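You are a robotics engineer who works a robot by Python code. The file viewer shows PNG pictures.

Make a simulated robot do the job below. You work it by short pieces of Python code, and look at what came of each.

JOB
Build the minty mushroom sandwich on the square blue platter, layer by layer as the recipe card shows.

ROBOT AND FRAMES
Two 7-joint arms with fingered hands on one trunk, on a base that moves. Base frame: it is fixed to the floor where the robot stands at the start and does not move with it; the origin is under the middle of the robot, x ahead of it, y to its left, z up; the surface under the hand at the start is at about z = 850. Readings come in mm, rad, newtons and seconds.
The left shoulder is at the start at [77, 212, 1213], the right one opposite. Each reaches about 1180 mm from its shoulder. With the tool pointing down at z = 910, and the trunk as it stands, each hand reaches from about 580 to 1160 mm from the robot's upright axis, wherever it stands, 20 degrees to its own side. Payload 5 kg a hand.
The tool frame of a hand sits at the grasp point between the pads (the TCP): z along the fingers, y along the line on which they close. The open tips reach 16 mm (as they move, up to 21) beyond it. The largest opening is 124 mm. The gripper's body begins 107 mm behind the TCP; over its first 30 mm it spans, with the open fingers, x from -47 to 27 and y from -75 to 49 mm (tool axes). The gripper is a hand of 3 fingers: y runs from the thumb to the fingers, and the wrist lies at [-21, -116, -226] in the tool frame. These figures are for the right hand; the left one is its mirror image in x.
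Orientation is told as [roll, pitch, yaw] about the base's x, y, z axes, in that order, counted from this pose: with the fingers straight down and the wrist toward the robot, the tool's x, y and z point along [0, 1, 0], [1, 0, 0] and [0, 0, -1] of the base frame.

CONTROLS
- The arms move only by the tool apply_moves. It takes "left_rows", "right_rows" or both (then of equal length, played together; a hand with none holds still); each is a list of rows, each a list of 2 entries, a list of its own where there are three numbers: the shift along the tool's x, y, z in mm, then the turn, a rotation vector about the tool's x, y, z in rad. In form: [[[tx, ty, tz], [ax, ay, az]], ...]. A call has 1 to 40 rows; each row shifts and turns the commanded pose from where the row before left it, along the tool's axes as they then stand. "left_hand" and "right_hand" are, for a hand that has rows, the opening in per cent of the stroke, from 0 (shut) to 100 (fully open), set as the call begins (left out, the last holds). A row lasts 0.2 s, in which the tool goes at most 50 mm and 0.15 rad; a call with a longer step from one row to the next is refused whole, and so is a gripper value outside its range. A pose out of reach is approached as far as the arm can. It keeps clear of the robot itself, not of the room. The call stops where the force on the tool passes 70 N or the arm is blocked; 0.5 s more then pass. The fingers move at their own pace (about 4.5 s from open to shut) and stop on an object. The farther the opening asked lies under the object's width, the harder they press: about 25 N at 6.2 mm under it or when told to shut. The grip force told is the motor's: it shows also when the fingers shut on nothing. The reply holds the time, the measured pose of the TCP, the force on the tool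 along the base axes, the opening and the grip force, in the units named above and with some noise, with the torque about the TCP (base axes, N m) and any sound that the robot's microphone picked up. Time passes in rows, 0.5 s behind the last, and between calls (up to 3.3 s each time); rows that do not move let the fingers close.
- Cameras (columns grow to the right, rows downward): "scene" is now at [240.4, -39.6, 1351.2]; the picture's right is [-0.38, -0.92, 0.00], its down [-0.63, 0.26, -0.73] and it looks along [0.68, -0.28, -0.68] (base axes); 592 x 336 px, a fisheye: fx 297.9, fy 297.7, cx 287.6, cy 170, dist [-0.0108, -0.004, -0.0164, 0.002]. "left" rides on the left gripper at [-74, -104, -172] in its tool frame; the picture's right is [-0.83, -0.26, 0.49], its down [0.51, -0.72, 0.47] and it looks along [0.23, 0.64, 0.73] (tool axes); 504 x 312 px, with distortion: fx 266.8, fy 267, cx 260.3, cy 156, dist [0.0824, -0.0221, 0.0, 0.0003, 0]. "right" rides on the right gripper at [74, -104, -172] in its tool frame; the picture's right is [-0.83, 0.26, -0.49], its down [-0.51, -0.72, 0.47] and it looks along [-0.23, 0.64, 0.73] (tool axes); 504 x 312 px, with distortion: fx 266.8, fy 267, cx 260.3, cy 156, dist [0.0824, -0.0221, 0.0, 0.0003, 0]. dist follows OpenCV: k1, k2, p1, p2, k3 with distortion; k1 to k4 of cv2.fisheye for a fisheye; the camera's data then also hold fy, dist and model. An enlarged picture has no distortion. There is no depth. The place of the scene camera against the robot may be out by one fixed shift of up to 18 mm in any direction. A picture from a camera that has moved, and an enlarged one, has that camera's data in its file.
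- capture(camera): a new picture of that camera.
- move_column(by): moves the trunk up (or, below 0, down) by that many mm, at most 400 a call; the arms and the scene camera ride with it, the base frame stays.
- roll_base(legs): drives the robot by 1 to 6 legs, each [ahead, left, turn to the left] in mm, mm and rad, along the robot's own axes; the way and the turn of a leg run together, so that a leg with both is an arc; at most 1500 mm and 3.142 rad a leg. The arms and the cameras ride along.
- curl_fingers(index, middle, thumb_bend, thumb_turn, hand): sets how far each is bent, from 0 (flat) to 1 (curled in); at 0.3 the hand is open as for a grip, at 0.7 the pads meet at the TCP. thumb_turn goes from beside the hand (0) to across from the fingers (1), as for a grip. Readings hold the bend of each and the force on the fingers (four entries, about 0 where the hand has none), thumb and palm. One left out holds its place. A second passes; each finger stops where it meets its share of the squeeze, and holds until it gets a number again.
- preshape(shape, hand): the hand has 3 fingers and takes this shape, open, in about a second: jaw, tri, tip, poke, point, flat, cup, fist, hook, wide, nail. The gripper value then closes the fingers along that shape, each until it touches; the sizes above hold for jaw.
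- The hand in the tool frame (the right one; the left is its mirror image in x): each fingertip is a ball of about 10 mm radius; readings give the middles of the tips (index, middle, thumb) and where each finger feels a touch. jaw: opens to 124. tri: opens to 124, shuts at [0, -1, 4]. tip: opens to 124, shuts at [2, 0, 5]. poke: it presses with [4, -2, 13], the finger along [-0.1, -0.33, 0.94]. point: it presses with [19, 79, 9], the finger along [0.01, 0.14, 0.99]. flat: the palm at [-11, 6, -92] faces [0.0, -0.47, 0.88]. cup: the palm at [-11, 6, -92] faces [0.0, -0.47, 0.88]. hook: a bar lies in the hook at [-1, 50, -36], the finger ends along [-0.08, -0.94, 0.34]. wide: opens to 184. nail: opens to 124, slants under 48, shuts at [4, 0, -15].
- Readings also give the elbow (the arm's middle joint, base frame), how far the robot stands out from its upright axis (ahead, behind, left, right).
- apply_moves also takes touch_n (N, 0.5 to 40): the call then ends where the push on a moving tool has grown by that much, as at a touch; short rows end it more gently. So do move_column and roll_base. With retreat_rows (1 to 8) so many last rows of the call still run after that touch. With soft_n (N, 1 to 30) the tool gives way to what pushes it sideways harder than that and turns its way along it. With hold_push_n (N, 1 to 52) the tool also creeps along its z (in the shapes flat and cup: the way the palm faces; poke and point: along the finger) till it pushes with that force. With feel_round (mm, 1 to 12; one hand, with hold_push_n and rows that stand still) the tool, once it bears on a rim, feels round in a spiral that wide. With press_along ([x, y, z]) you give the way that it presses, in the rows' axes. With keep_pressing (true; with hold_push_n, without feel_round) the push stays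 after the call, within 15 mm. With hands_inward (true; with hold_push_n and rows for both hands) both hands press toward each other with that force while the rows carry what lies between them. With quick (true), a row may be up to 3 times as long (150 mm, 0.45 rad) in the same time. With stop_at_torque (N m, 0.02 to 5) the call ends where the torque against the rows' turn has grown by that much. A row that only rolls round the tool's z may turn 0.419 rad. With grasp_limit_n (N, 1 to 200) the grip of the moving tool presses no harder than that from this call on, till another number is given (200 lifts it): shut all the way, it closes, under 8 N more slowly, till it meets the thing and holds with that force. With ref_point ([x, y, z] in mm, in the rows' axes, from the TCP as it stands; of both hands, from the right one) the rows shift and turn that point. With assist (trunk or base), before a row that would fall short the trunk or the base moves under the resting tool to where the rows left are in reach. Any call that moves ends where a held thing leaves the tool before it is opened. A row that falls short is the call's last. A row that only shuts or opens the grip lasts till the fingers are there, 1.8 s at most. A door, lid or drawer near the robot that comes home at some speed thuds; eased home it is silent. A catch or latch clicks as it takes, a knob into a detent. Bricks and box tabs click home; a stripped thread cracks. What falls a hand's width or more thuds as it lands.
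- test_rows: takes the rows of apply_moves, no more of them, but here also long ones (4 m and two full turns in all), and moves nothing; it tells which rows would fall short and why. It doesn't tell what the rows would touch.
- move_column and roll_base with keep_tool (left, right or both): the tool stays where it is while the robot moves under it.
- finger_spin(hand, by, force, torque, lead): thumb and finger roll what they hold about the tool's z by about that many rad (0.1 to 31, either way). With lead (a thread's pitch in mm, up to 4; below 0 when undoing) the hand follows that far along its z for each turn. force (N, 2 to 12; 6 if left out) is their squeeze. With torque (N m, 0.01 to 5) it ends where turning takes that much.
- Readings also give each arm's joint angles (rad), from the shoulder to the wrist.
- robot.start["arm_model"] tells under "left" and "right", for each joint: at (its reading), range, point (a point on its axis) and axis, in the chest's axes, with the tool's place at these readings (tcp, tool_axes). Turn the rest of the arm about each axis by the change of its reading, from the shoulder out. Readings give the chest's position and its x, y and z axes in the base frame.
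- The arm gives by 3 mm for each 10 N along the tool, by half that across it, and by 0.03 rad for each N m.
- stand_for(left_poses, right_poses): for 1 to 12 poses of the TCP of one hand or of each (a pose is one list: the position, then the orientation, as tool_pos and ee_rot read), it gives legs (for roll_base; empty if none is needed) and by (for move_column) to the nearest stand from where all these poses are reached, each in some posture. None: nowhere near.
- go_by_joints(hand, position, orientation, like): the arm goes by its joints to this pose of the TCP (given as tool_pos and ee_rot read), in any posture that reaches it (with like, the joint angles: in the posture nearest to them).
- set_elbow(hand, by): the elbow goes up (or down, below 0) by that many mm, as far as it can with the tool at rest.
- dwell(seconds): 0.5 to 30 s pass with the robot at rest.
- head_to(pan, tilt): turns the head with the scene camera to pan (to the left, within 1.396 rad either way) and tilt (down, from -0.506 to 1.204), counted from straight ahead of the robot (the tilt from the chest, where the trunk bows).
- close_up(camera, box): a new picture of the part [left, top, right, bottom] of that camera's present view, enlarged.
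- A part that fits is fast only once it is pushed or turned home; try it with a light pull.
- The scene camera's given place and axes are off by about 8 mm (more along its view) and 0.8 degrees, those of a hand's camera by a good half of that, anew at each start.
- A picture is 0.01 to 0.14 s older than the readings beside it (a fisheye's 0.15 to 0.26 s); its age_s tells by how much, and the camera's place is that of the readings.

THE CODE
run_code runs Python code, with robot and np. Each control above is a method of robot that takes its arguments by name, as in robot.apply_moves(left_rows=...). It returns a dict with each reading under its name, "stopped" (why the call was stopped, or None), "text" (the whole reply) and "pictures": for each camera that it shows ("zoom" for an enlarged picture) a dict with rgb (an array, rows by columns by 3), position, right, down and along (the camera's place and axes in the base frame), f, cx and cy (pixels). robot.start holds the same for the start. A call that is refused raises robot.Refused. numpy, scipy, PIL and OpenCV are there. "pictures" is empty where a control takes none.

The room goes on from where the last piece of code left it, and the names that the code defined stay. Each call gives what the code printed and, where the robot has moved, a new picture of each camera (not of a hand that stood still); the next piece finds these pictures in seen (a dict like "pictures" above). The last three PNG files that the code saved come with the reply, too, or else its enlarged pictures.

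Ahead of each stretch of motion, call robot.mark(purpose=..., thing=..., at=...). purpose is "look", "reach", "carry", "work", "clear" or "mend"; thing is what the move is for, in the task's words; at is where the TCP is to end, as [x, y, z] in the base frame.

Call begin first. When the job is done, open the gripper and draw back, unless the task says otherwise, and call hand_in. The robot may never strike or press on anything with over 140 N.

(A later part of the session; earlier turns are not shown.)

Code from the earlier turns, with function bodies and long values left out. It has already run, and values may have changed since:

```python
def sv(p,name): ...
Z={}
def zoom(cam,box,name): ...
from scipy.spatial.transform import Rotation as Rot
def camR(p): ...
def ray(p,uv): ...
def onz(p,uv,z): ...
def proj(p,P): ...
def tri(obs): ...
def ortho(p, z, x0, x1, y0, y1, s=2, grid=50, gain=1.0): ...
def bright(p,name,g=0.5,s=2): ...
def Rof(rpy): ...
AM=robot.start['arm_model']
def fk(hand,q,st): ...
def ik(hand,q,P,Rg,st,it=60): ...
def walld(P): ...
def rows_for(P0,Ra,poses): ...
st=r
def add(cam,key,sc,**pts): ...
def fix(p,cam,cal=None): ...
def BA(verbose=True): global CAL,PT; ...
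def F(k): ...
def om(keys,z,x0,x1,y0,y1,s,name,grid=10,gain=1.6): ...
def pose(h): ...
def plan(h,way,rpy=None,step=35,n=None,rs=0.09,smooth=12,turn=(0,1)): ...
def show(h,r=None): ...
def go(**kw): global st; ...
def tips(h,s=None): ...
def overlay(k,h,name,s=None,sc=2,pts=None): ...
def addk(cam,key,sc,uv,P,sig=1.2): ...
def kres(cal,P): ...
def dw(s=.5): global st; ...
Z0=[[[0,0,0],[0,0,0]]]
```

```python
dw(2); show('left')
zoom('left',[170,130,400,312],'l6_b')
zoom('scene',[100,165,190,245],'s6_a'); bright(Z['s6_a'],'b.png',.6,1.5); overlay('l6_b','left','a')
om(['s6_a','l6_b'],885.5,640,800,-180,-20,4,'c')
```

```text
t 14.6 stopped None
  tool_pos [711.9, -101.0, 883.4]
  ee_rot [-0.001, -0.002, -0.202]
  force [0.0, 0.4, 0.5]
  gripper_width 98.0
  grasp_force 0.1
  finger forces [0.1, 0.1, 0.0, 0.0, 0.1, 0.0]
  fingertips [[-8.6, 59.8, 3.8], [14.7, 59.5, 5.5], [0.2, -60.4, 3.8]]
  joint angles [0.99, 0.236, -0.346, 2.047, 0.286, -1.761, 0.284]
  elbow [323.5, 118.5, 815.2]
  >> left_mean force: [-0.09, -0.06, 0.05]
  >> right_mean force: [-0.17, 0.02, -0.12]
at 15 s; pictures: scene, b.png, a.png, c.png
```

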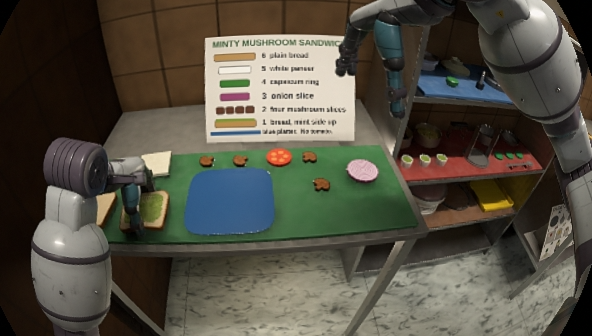

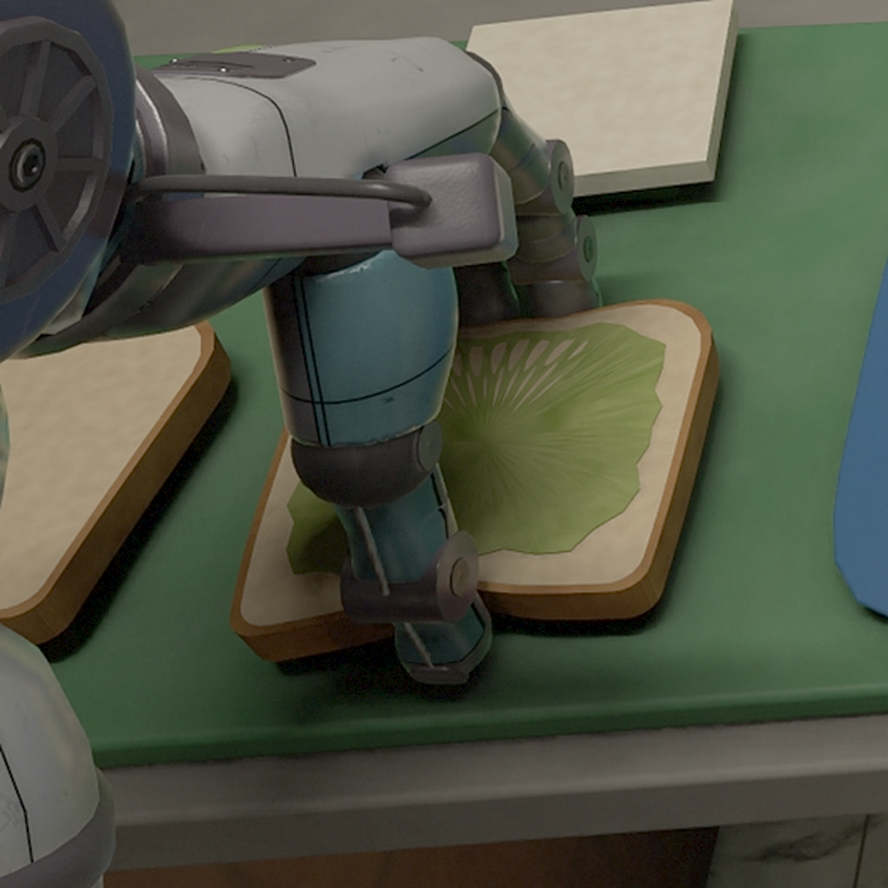

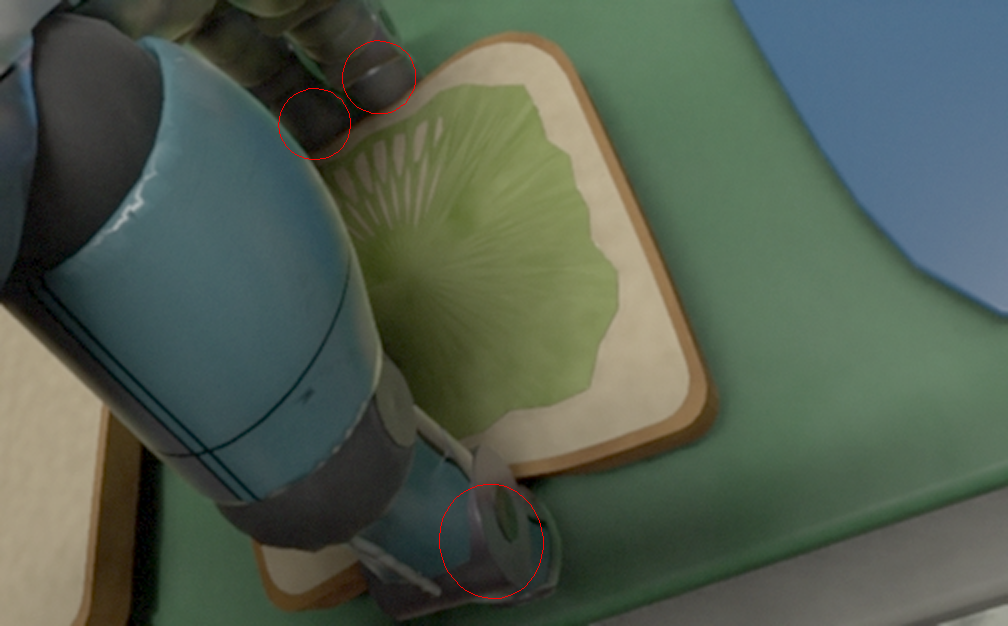

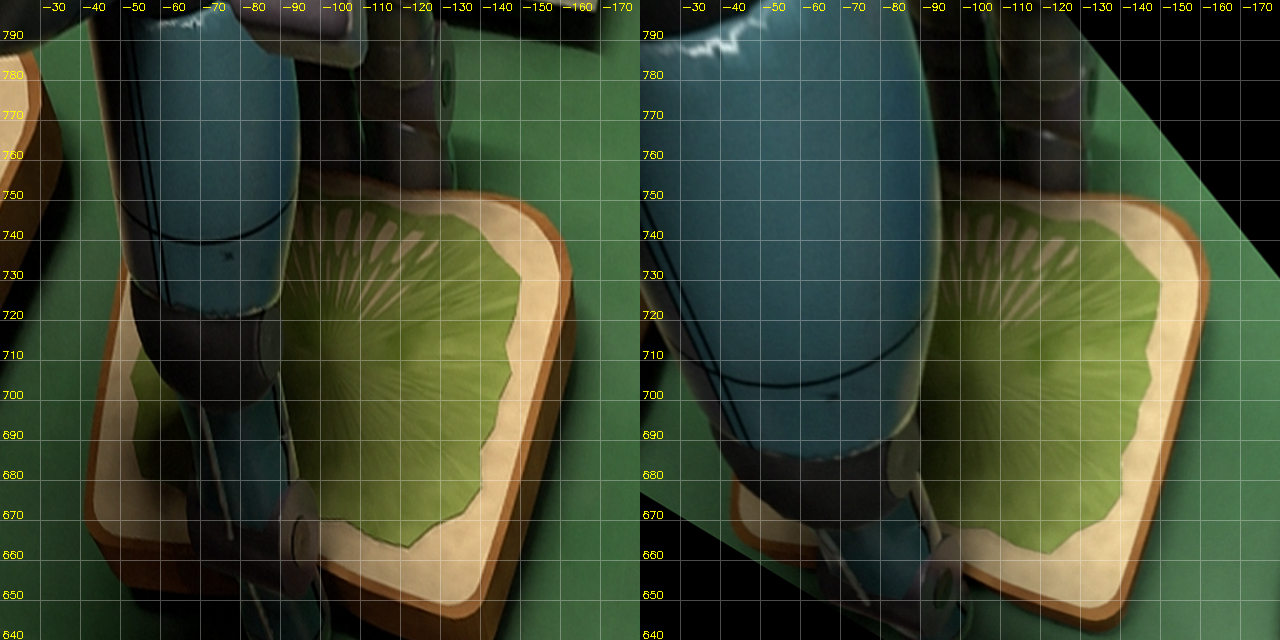

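```python
robot.mark(purpose='reach',thing='bread, mint side up',at=[712,-101,884])
go(left_rows=Z0,left_hand=71); show('left')
zoom('left',[170,130,400,312],'l6_b')
zoom('scene',[100,165,190,245],'s6_a'); bright(Z['s6_a'],'b.png',.6,1.5); overlay('l6_b','left','a')
```

```text
t 15.7 stopped None
  tool_pos [712.0, -101.1, 883.4]
  ee_rot [-0.001, -0.002, -0.202]
  force [-0.3, 1.0, -0.3]
  gripper_width 87.8
  grasp_force 3.9
  finger forces [0.1, 0.0, 0.1, 0.0, 0.1, 0.0]
  fingertips [[-8.1, 51.0, 5.9], [15.4, 54.3, 4.6], [-0.4, -50.7, 4.1]]
  joint angles [0.99, 0.236, -0.346, 2.047, 0.286, -1.761, 0.284]
  elbow [323.5, 118.5, 815.2]
  >> left_mean force: [0.05, -0.03, 0.26]
  >> right_mean force: [-0.03, 0.39, 0.35]
  >> left joints allow a turn about the tool's z of: [3.84, -1.396]
at 16 s; pictures: scene, left, s6_a.png, b.png, a.png
```

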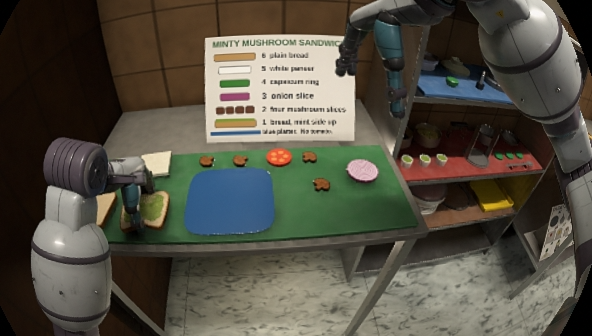

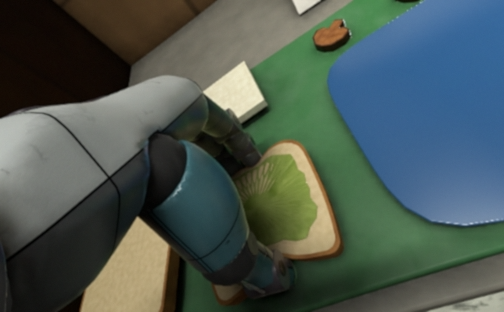

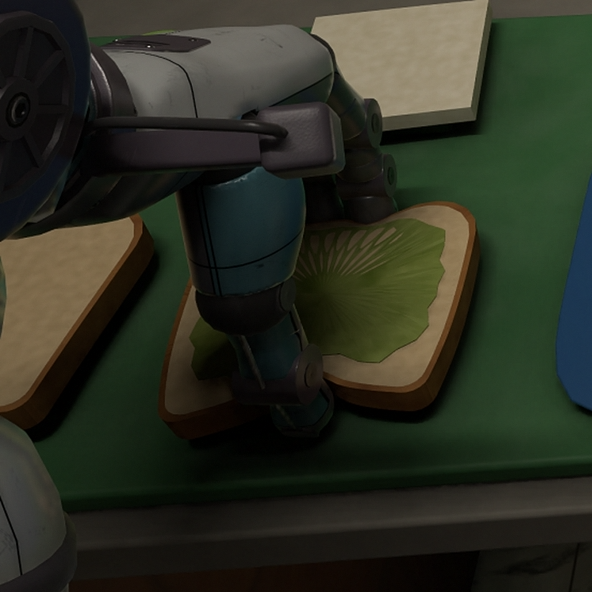

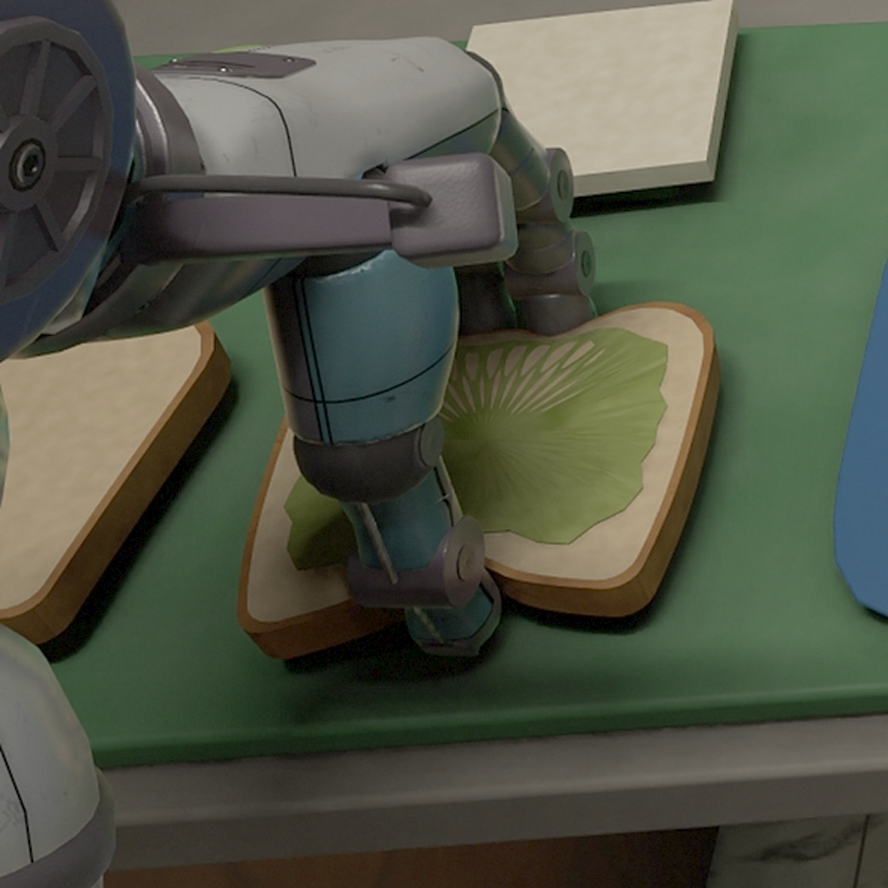

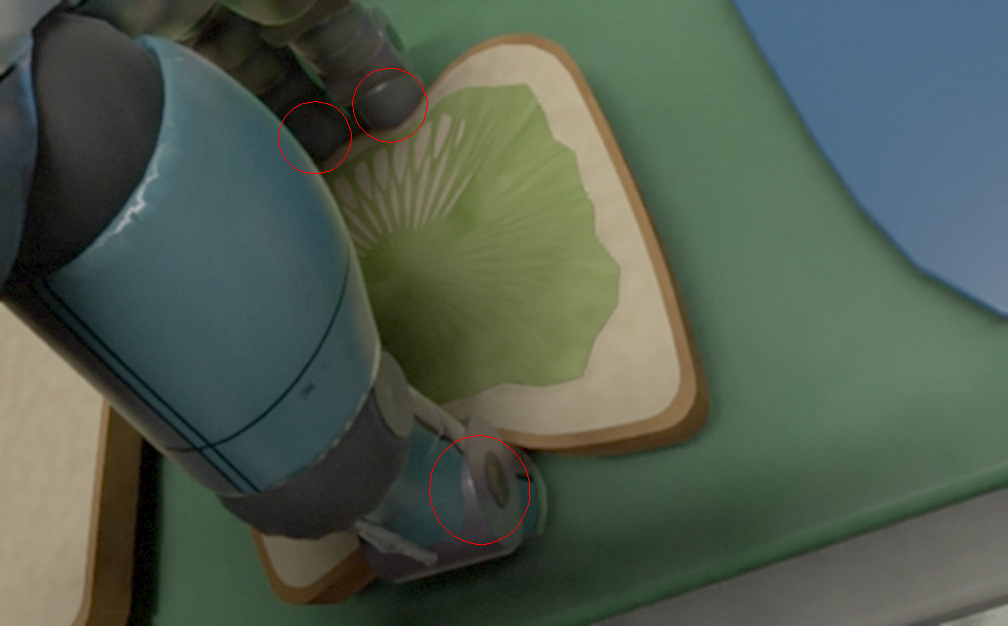

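```python
def swivel_family(h,P,Rg,s,q0,n=14):
    q,e=ik(h,q0,np.array(P,float),Rg,s); out=[]
    for sg in (1,-1):
        qq=q.copy(); prev=None
        for i in range(n):
            p,R,pts=fk(h,qq,s); out.append((qq.copy(),pts))
            J=np.zeros((6,7))
            for j in range(7):
                d=qq.copy(); d[j]+=1e-4; p2,R2,_p=fk(h,d,s); J[:,j]=np.r_[(p2-p)/300,Rot.from_matrix(R2@R.T).as_rotvec()]/1e-4
            nv=np.linalg.svd(J)[2][-1]
            if prev is None: nv=nv*sg*np.sign(nv[1])
            elif nv@prev<0: nv=-nv
            prev=nv
            qq,e=ik(h,np.clip(qq+.12*nv,*np.array(AM[h]['range']).T),np.array(P,float),Rg,s,it=8)
            if e>2e-3: break
    return sorted(out,key=lambda o:walld(o[1][3]))
for dz in (0,60,120):
    s=dict(st); s['chest position']=np.array(st['chest position'])+[0,0,dz]; print('dz',dz)
    for P,y in [((712,-101,883),-.2),((712,-101,910),-.2),((688,-292,900),-.26),((688,-292,945),-.26),((905,-10,900),-.28),((757,35,884),-.35),((757,35,910),-.35)]:
        fam=swivel_family('left',P,Rof([0,0,y]),s,st['left_joint angles'])
        d=[walld(o[1][3]) for o in fam]; print(P,[(w,round(float(np.interp(w,d,[o[0][5] for o in fam])),2)) for w in (60,100,140,200,260,320,380)])
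```

```text
dz 0
(712, -101, 883) [(60, -1.68), (100, -1.73), (140, -1.76), (200, -1.79), (260, -1.81), (320, -1.81), (380, -1.8)]
(712, -101, 910) [(60, -1.74), (100, -1.78), (140, -1.82), (200, -1.85), (260, -1.87), (320, -1.87), (380, -1.85)]
(688, -292, 900) [(60, -1.62), (100, -1.7), (140, -1.75), (200, -1.8), (260, -1.82), (320, -1.82), (380, -1.81)]
(688, -292, 945) [(60, -1.68), (100, -1.76), (140, -1.82), (200, -1.88), (260, -1.9), (320, -1.91), (380, -1.89)]
(905, -10, 900) [(60, -1.47), (100, -1.52), (140, -1.56), (200, -1.6), (260, -1.62), (320, -1.61), (380, -1.57)]
(757, 35, 884) [(60, -1.64), (100, -1.7), (140, -1.74), (200, -1.8), (260, -1.83), (320, -1.85), (380, -1.84)]
(757, 35, 910) [(60, -1.69), (100, -1.75), (140, -1.8), (200, -1.85), (260, -1.88), (320, -1.89), (380, -1.88)]
dz 60
(712, -101, 883) [(60, -1.56), (100, -1.6), (140, -1.63), (200, -1.67), (260, -1.68), (320, -1.69), (380, -1.68)]
(712, -101, 910) [(60, -1.62), (100, -1.66), (140, -1.69), (200, -1.72), (260, -1.74), (320, -1.74), (380, -1.73)]
(688, -292, 900) [(60, -1.53), (100, -1.61), (140, -1.65), (200, -1.69), (260, -1.7), (320, -1.7), (380, -1.68)]
(688, -292, 945) [(60, -1.6), (100, -1.68), (140, -1.73), (200, -1.77), (260, -1.79), (320, -1.79), (380, -1.78)]
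(905, -10, 900) [(60, -1.36), (100, -1.42), (140, -1.46), (200, -1.5), (260, -1.52), (320, -1.52), (380, -1.48)]
(757, 35, 884) [(60, -1.51), (100, -1.57), (140, -1.62), (200, -1.68), (260, -1.72), (320, -1.74), (380, -1.73)]
(757, 35, 910) [(60, -1.57), (100, -1.62), (140, -1.67), (200, -1.73), (260, -1.77), (320, -1.79), (380, -1.78)]
dz 120
(712, -101, 883) [(60, -1.44), (100, -1.48), (140, -1.51), (200, -1.54), (260, -1.55), (320, -1.56), (380, -1.55)]
(712, -101, 910) [(60, -1.5), (100, -1.53), (140, -1.56), (200, -1.59), (260, -1.61), (320, -1.61), (380, -1.61)]
(688, -292, 900) [(60, -1.44), (100, -1.5), (140, -1.54), (200, -1.57), (260, -1.58), (320, -1.58), (380, -1.56)]
(688, -292, 945) [(60, -1.51), (100, -1.58), (140, -1.62), (200, -1.66), (260, -1.68), (320, -1.67), (380, -1.65)]
(905, -10, 900) [(60, -1.25), (100, -1.31), (140, -1.35), (200, -1.4), (260, -1.42), (320, -1.42), (380, -1.38)]
(757, 35, 884) [(60, -1.38), (100, -1.44), (140, -1.49), (200, -1.55), (260, -1.59), (320, -1.62), (380, -1.62)]
(757, 35, 910) [(60, -1.44), (100, -1.5), (140, -1.54), (200, -1.6), (260, -1.65), (320, -1.67), (380, -1.67)]
at 16 s; pictures: none, as the robot has not moved
```

```python
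robot.mark(purpose='carry',thing='bread, mint side up',at=[688,-292.5,876])
r=robot.move_column(by=35); st={**st,**r}; show('left'); print(st['chest position'],st['chest axes'],walld(st['left_elbow']))
zoom('left',[170,130,400,312],'l7_b')
zoom('scene',[90,160,200,255],'s7_a'); bright(Z['s7_a'],'b.png',.6,1.5); overlay('l7_b','left','a')
```

```text
t 16.9 stopped the held thing left the tool; the commanded pose is now the measured one
  tool_pos [711.8, -102.4, 921.6]
  ee_rot [-0.001, -0.002, -0.202]
  force [-0.1, -0.2, -0.2]
  gripper_width 89.8
  grasp_force 0.2
  finger forces [0.0, 0.1, 0.0, 0.1, 0.0, 0.0]
  fingertips [[-9.4, 53.6, 5.3], [15.4, 54.3, 4.6], [-0.6, -54.5, 3.6]]
  joint angles [0.956, 0.225, -0.342, 2.026, 0.283, -1.761, 0.276]
  elbow [323.1, 111.4, 850.6]
[53.4, -194.7, 1256.4] [[0.8949, 0.0027, -0.4463], [-0.003, 1.0, 0.0], [0.4463, 0.0013, 0.8949]] 147.48809158295288
at 17 s; pictures: scene, right, left, s7_a.png, b.png, a.png
```

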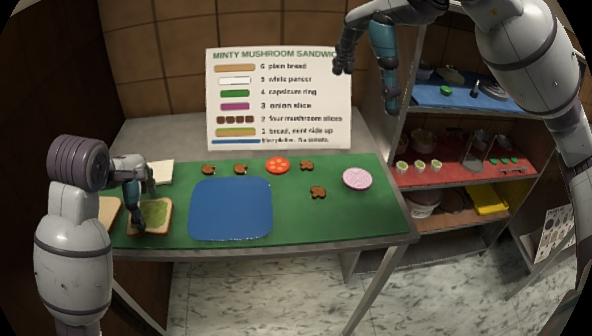

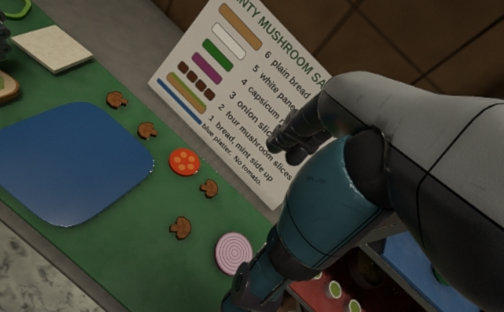

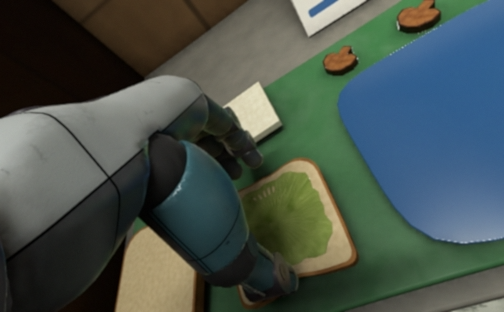

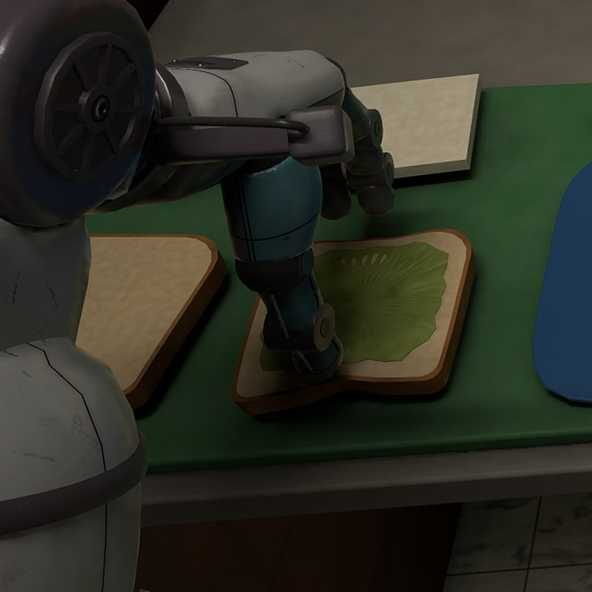

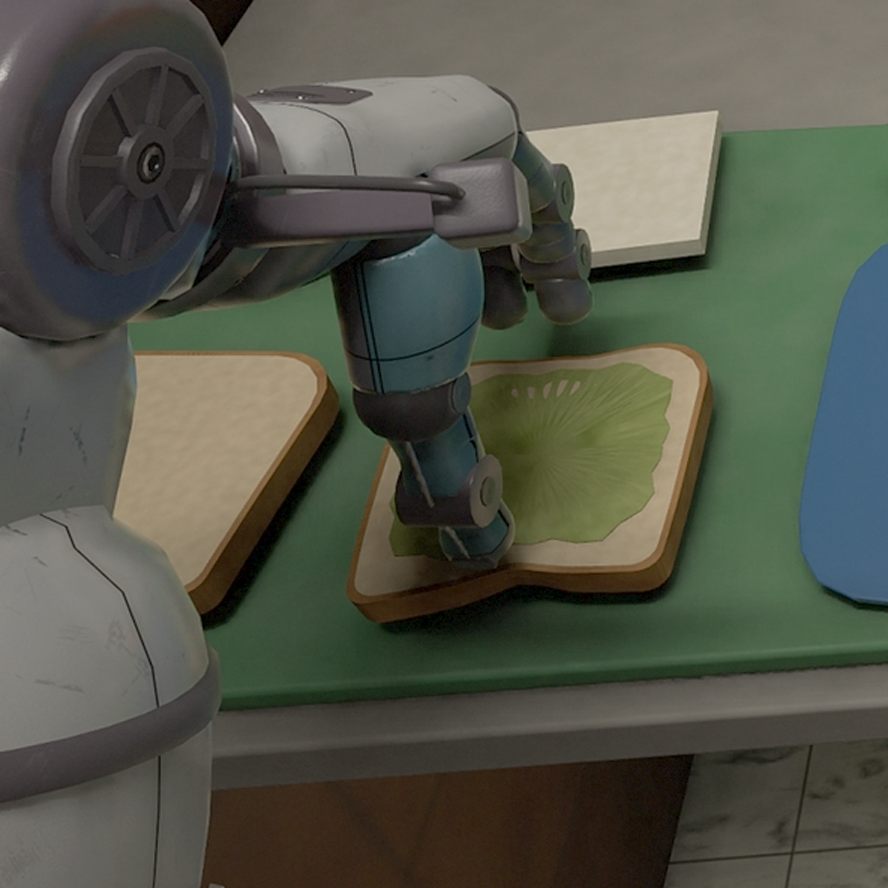

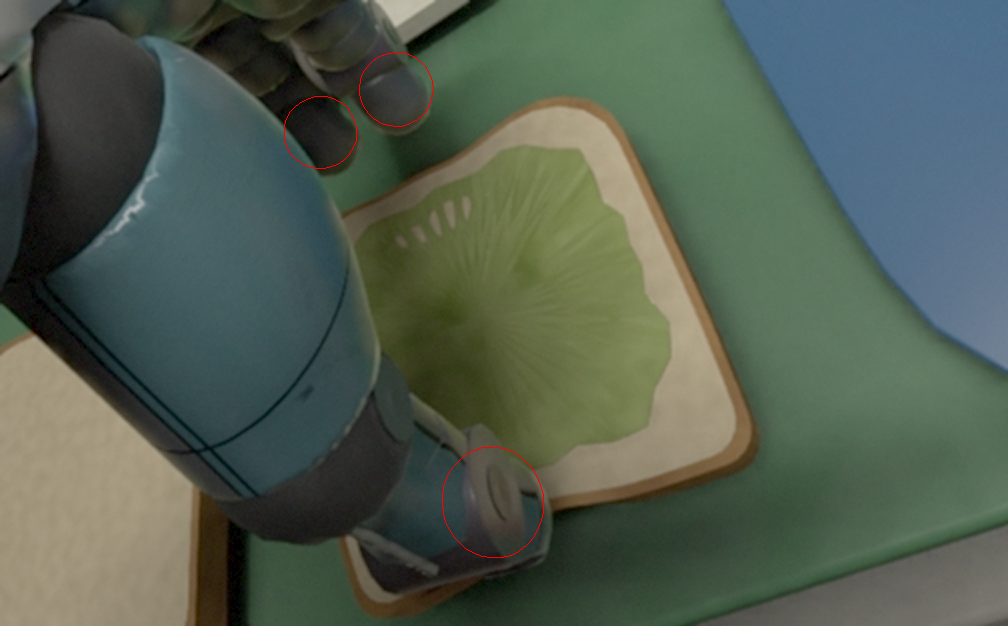

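```python
om(['s7_a','l7_b'],885,640,800,-180,-20,4,'c')
p=zoom('scene',[120,200,180,245],'s7_b'); bright(p,'a.png',.4,2)
bright(Z['s_bread'],'b.png',.35,2)
```

```text
at 17 s; pictures: s7_b.png, a.png, b.png
```

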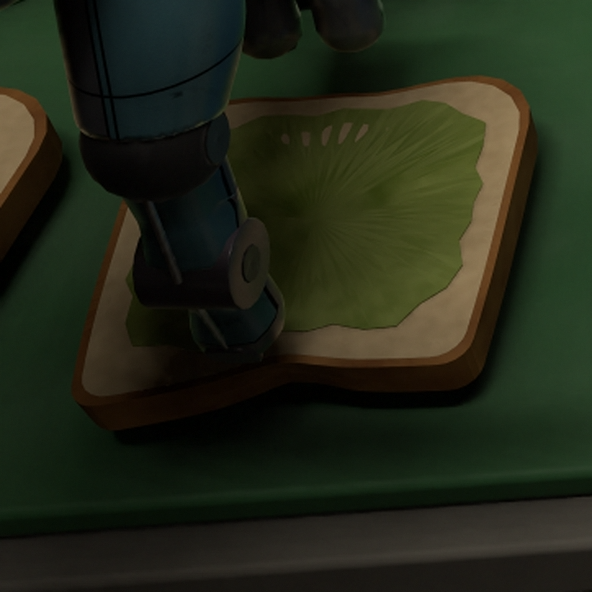

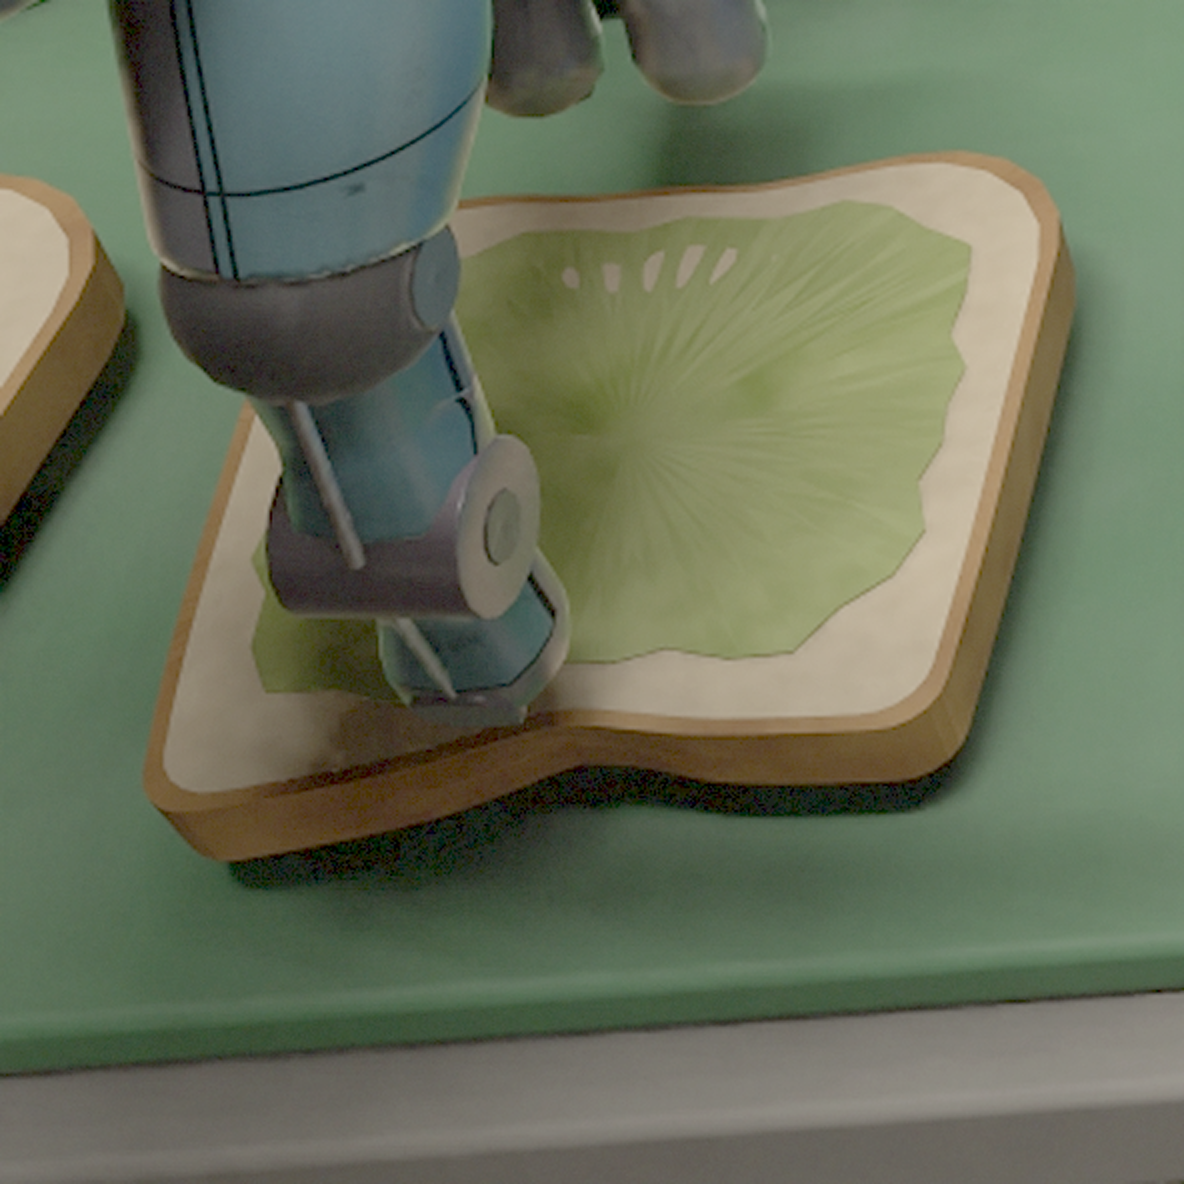

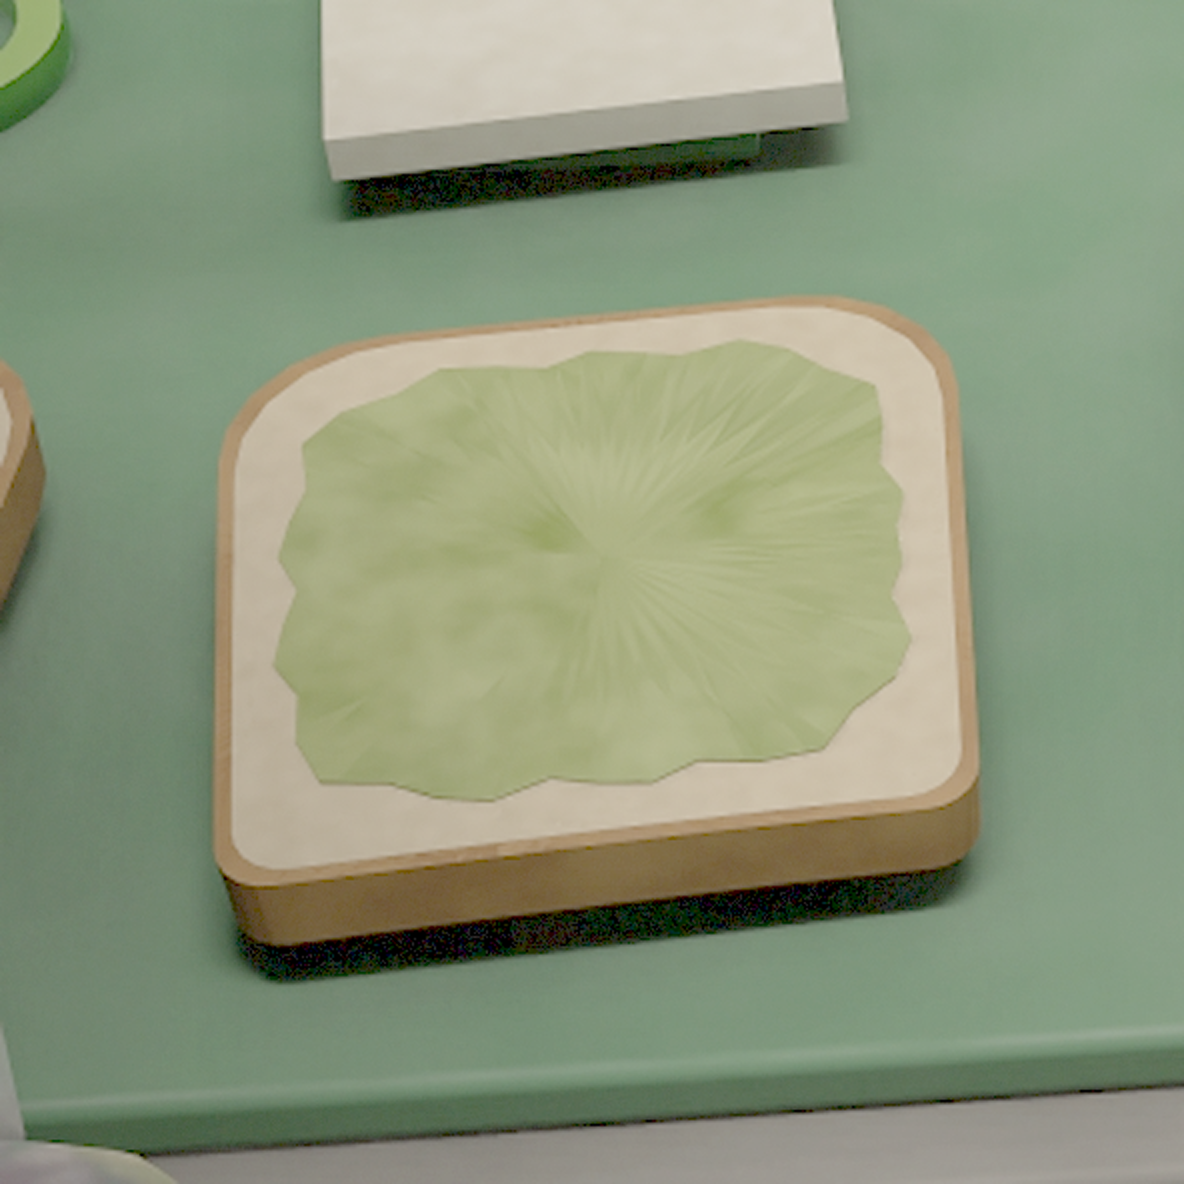

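```python
robot.mark(purpose='mend',thing='bread, mint side up (grip anew, lower)',at=[710.5,-101.5,874])
rows=plan('left',[[710.5,-101.5,905],[710.5,-101.5,868]],[0,0,-.203],n=14,smooth=4)
go(left_rows=rows,left_hand=100,touch_n=2.5); show('left'); print(walld(st['left_elbow']))
zoom('left',[170,130,400,312],'l8_b'); zoom('scene',[100,170,200,255],'s8_a')
om(['s8_a','l8_b'],884,640,800,-180,-20,4,'c'); overlay('s8_a','left','b'); overlay('l8_b','left','a')
```

```text
t 21.4 stopped stopped in row 12 (left hand): the force on the tool changed by as much as was asked; the commanded pose now lies on the row's line, as far along as the tool got
  tool_pos [711.5, -101.9, 877.1]
  ee_rot [0.001, -0.004, -0.202]
  force [0.0, 0.1, 0.3]
  gripper_width 117.4
  grasp_force 0.1
  finger forces [0.1, 0.2, 0.0, 0.1, 0.1, 0.1]
  fingertips [[-8.1, 70.8, 4.5], [15.8, 71.2, 4.7], [-0.3, -71.4, 1.6]]
  joint angles [0.892, 0.237, -0.353, 2.005, 0.262, -1.672, 0.269]
  elbow [298.1, 117.5, 835.6]
  >> left joints allow a turn about the tool's z of: [3.84, -1.571]
  >> stopped in row 12 (left hand): the force on the tool changed by as much as was asked; the commanded pose now lies on the row's line, as far along as the tool got
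148.51778517939016
at 23 s; pictures: scene, left, c.png, b.png, a.png
```

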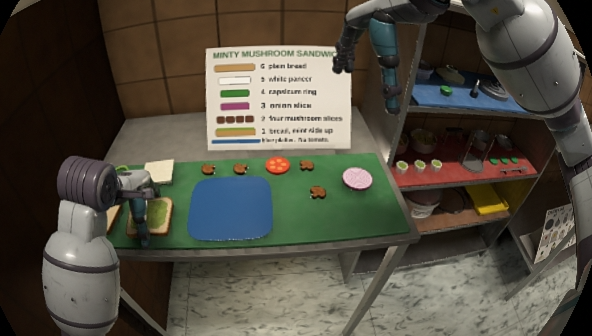

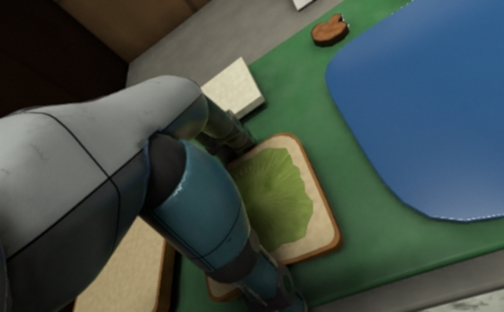

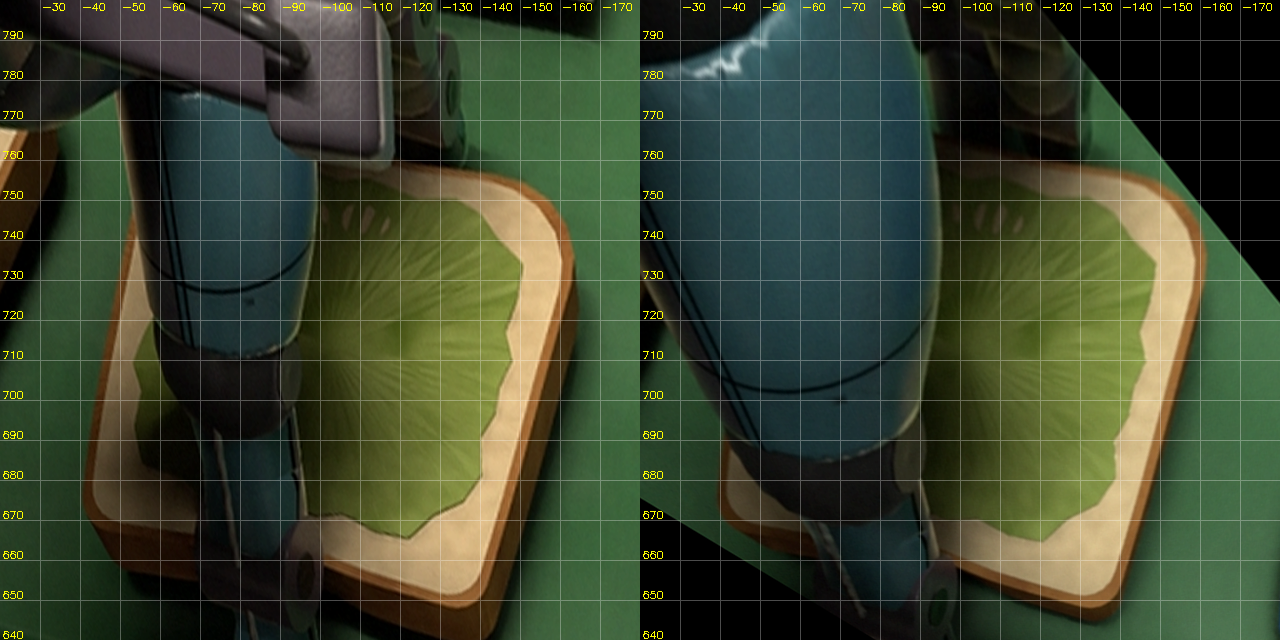

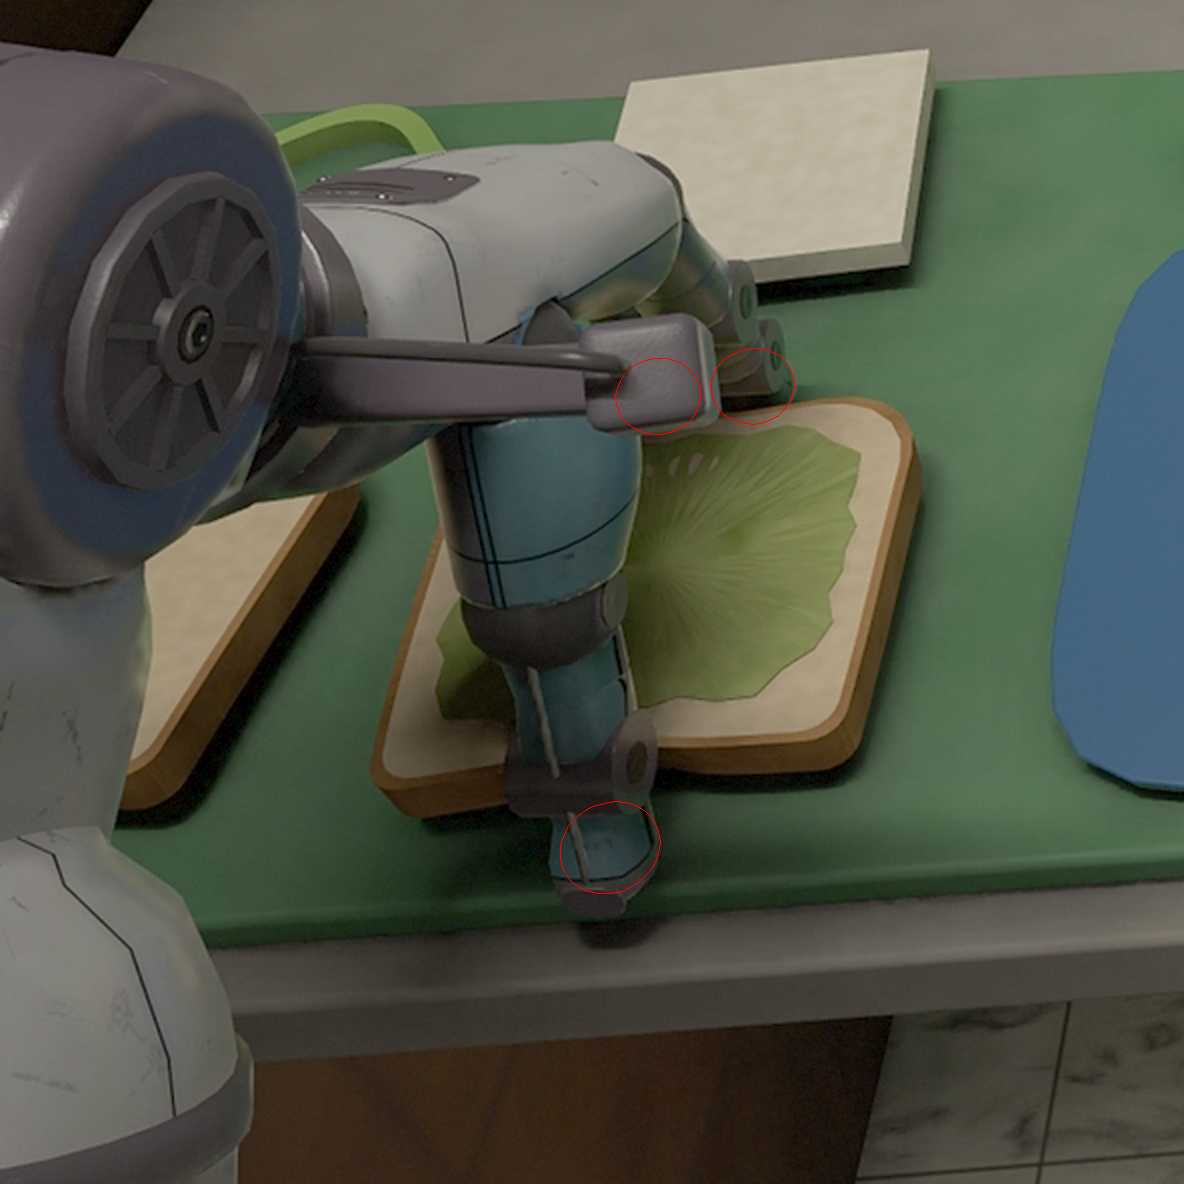

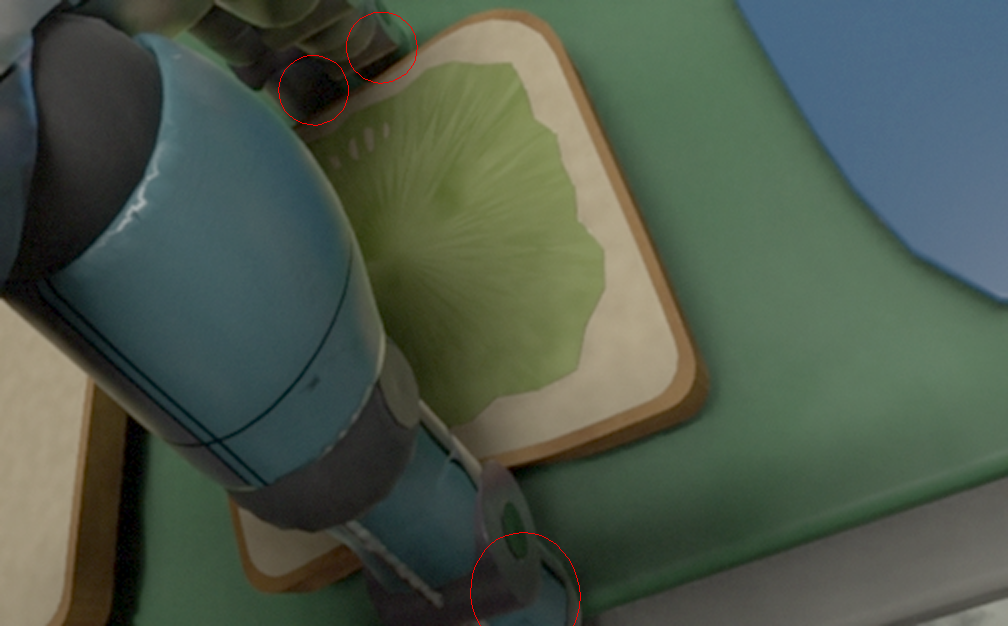

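```python
go(left_rows=Z0,left_hand=66,grasp_limit_n=2); show('left')
zoom('left',[170,130,400,312],'l9_b'); zoom('scene',[100,170,200,255],'s9_a')
overlay('s9_a','left','b'); overlay('l9_b','left','a')
bright(zoom('right',[0,20,70,120],'r9_a'),'c.png',.5,2)
```

```text
t 26.5 stopped None
  tool_pos [711.5, -101.9, 877.4]
  ee_rot [-0.001, -0.004, -0.202]
  force [0.4, 0.4, 0.8]
  gripper_width 81.7
  grasp_force 2.4
  finger forces [0.0, 1.1, 0.0, 0.0, 0.0, 0.0]
  fingertips [[-7.7, 51.1, 5.4], [14.8, 53.3, 5.6], [-0.1, -50.9, 2.8]]
  joint angles [0.892, 0.237, -0.353, 2.005, 0.262, -1.672, 0.269]
  elbow [294.9, 119.7, 834.5]
  >> left_mean force: [0.36, 0.0, 0.81]
  >> left_touch: [-, [11.4, 53.1, 17.3], -]
  >> right_mean force: [-0.04, 0.08, 0.06]
  >> left joints allow a turn about the tool's z of: [3.84, -1.571]
at 26 s; pictures: scene, left, a.png, r9_a.png, c.png
```

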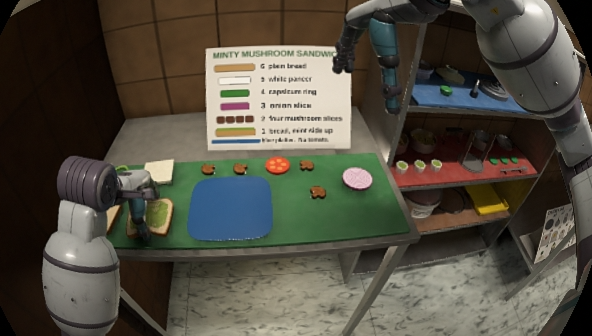

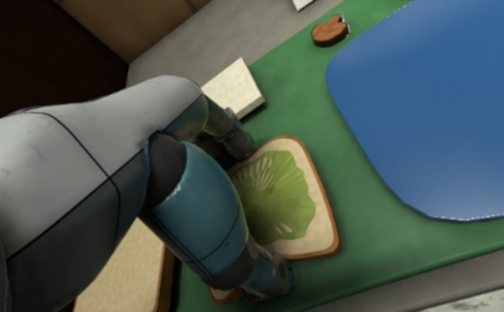

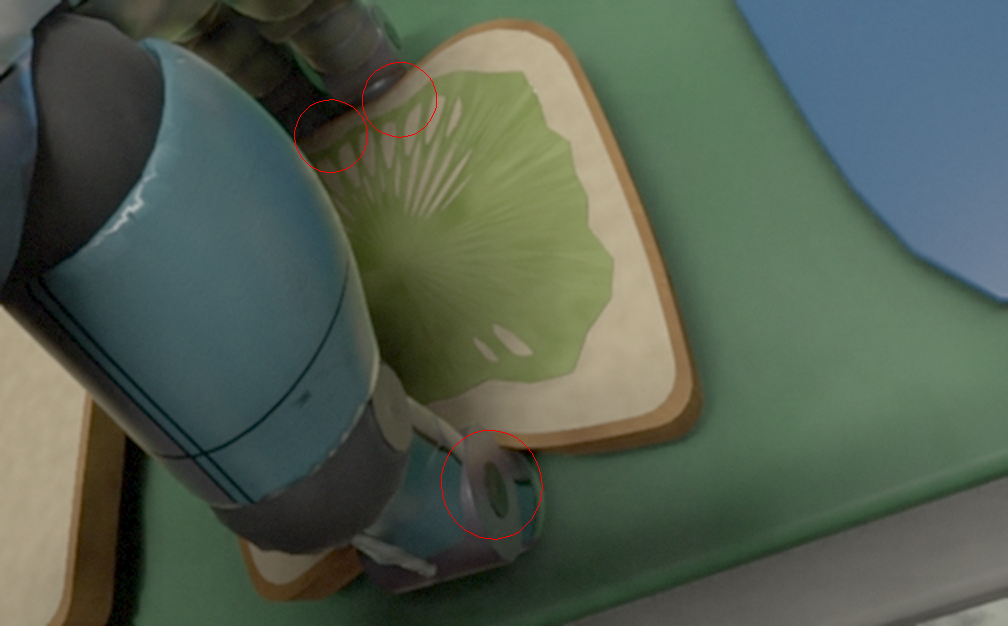

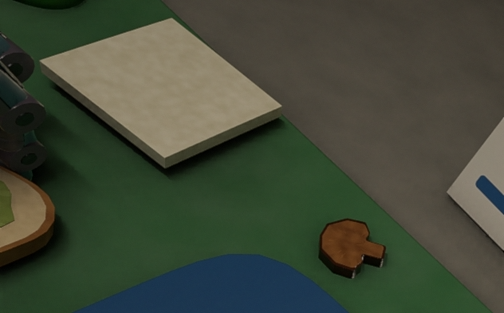

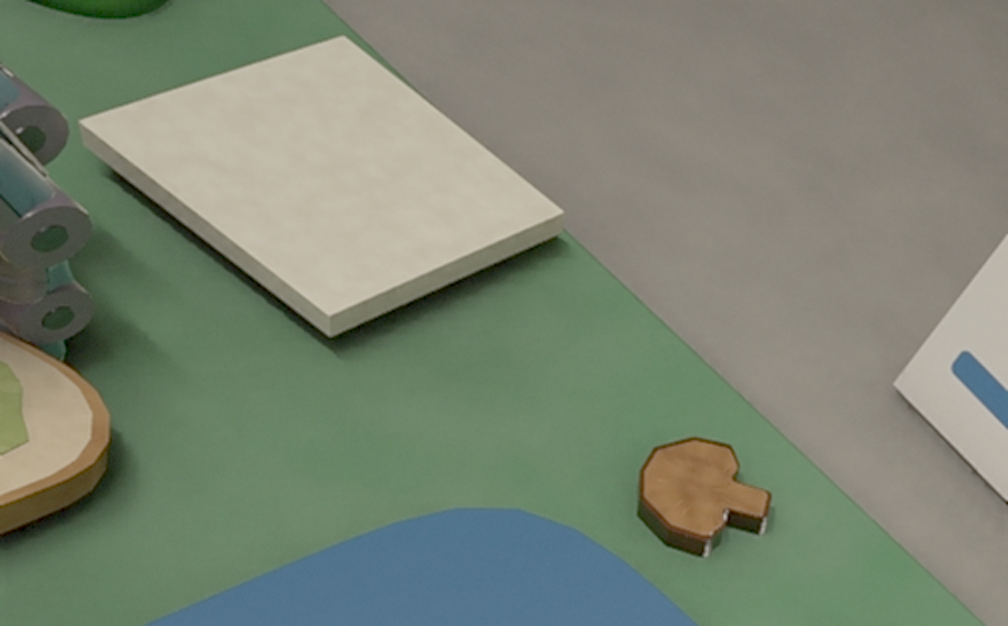

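```python
robot.mark(purpose='carry',thing='bread, mint side up',at=[688,-292.5,884])
go(left_rows=plan('left',[[711.5,-102,899]],None,n=7)); show('left'); print(walld(st['left_elbow']))
zoom('left',[170,130,400,312],'l9_b'); zoom('scene',[100,160,200,255],'s9_a');zoom('right',[0,20,70,120],'r9_a')
overlay('s9_a','left','b'); overlay('l9_b','left','a')
bright(Z['r9_a'],'c.png',.5,2)
```

```text
t 28.4 stopped None
  tool_pos [710.1, -100.5, 900.2]
  ee_rot [-0.001, -0.004, -0.202]
  force [-0.7, 0.2, -0.1]
  gripper_width 79.8
  grasp_force 1.0
  finger forces [0.1, 0.0, 0.0, 0.0, 0.0, 0.0]
  fingertips [[-8.0, 50.2, 5.1], [15.7, 51.6, 4.9], [-0.2, -50.1, 3.3]]
  joint angles [0.92, 0.234, -0.346, 2.021, 0.274, -1.717, 0.272]
  elbow [305.0, 119.2, 843.6]
  >> left joints allow a turn about the tool's z of: [3.84, -1.571]
144.98115377188583
at 28 s; pictures: scene, left, b.png, a.png, c.png
```

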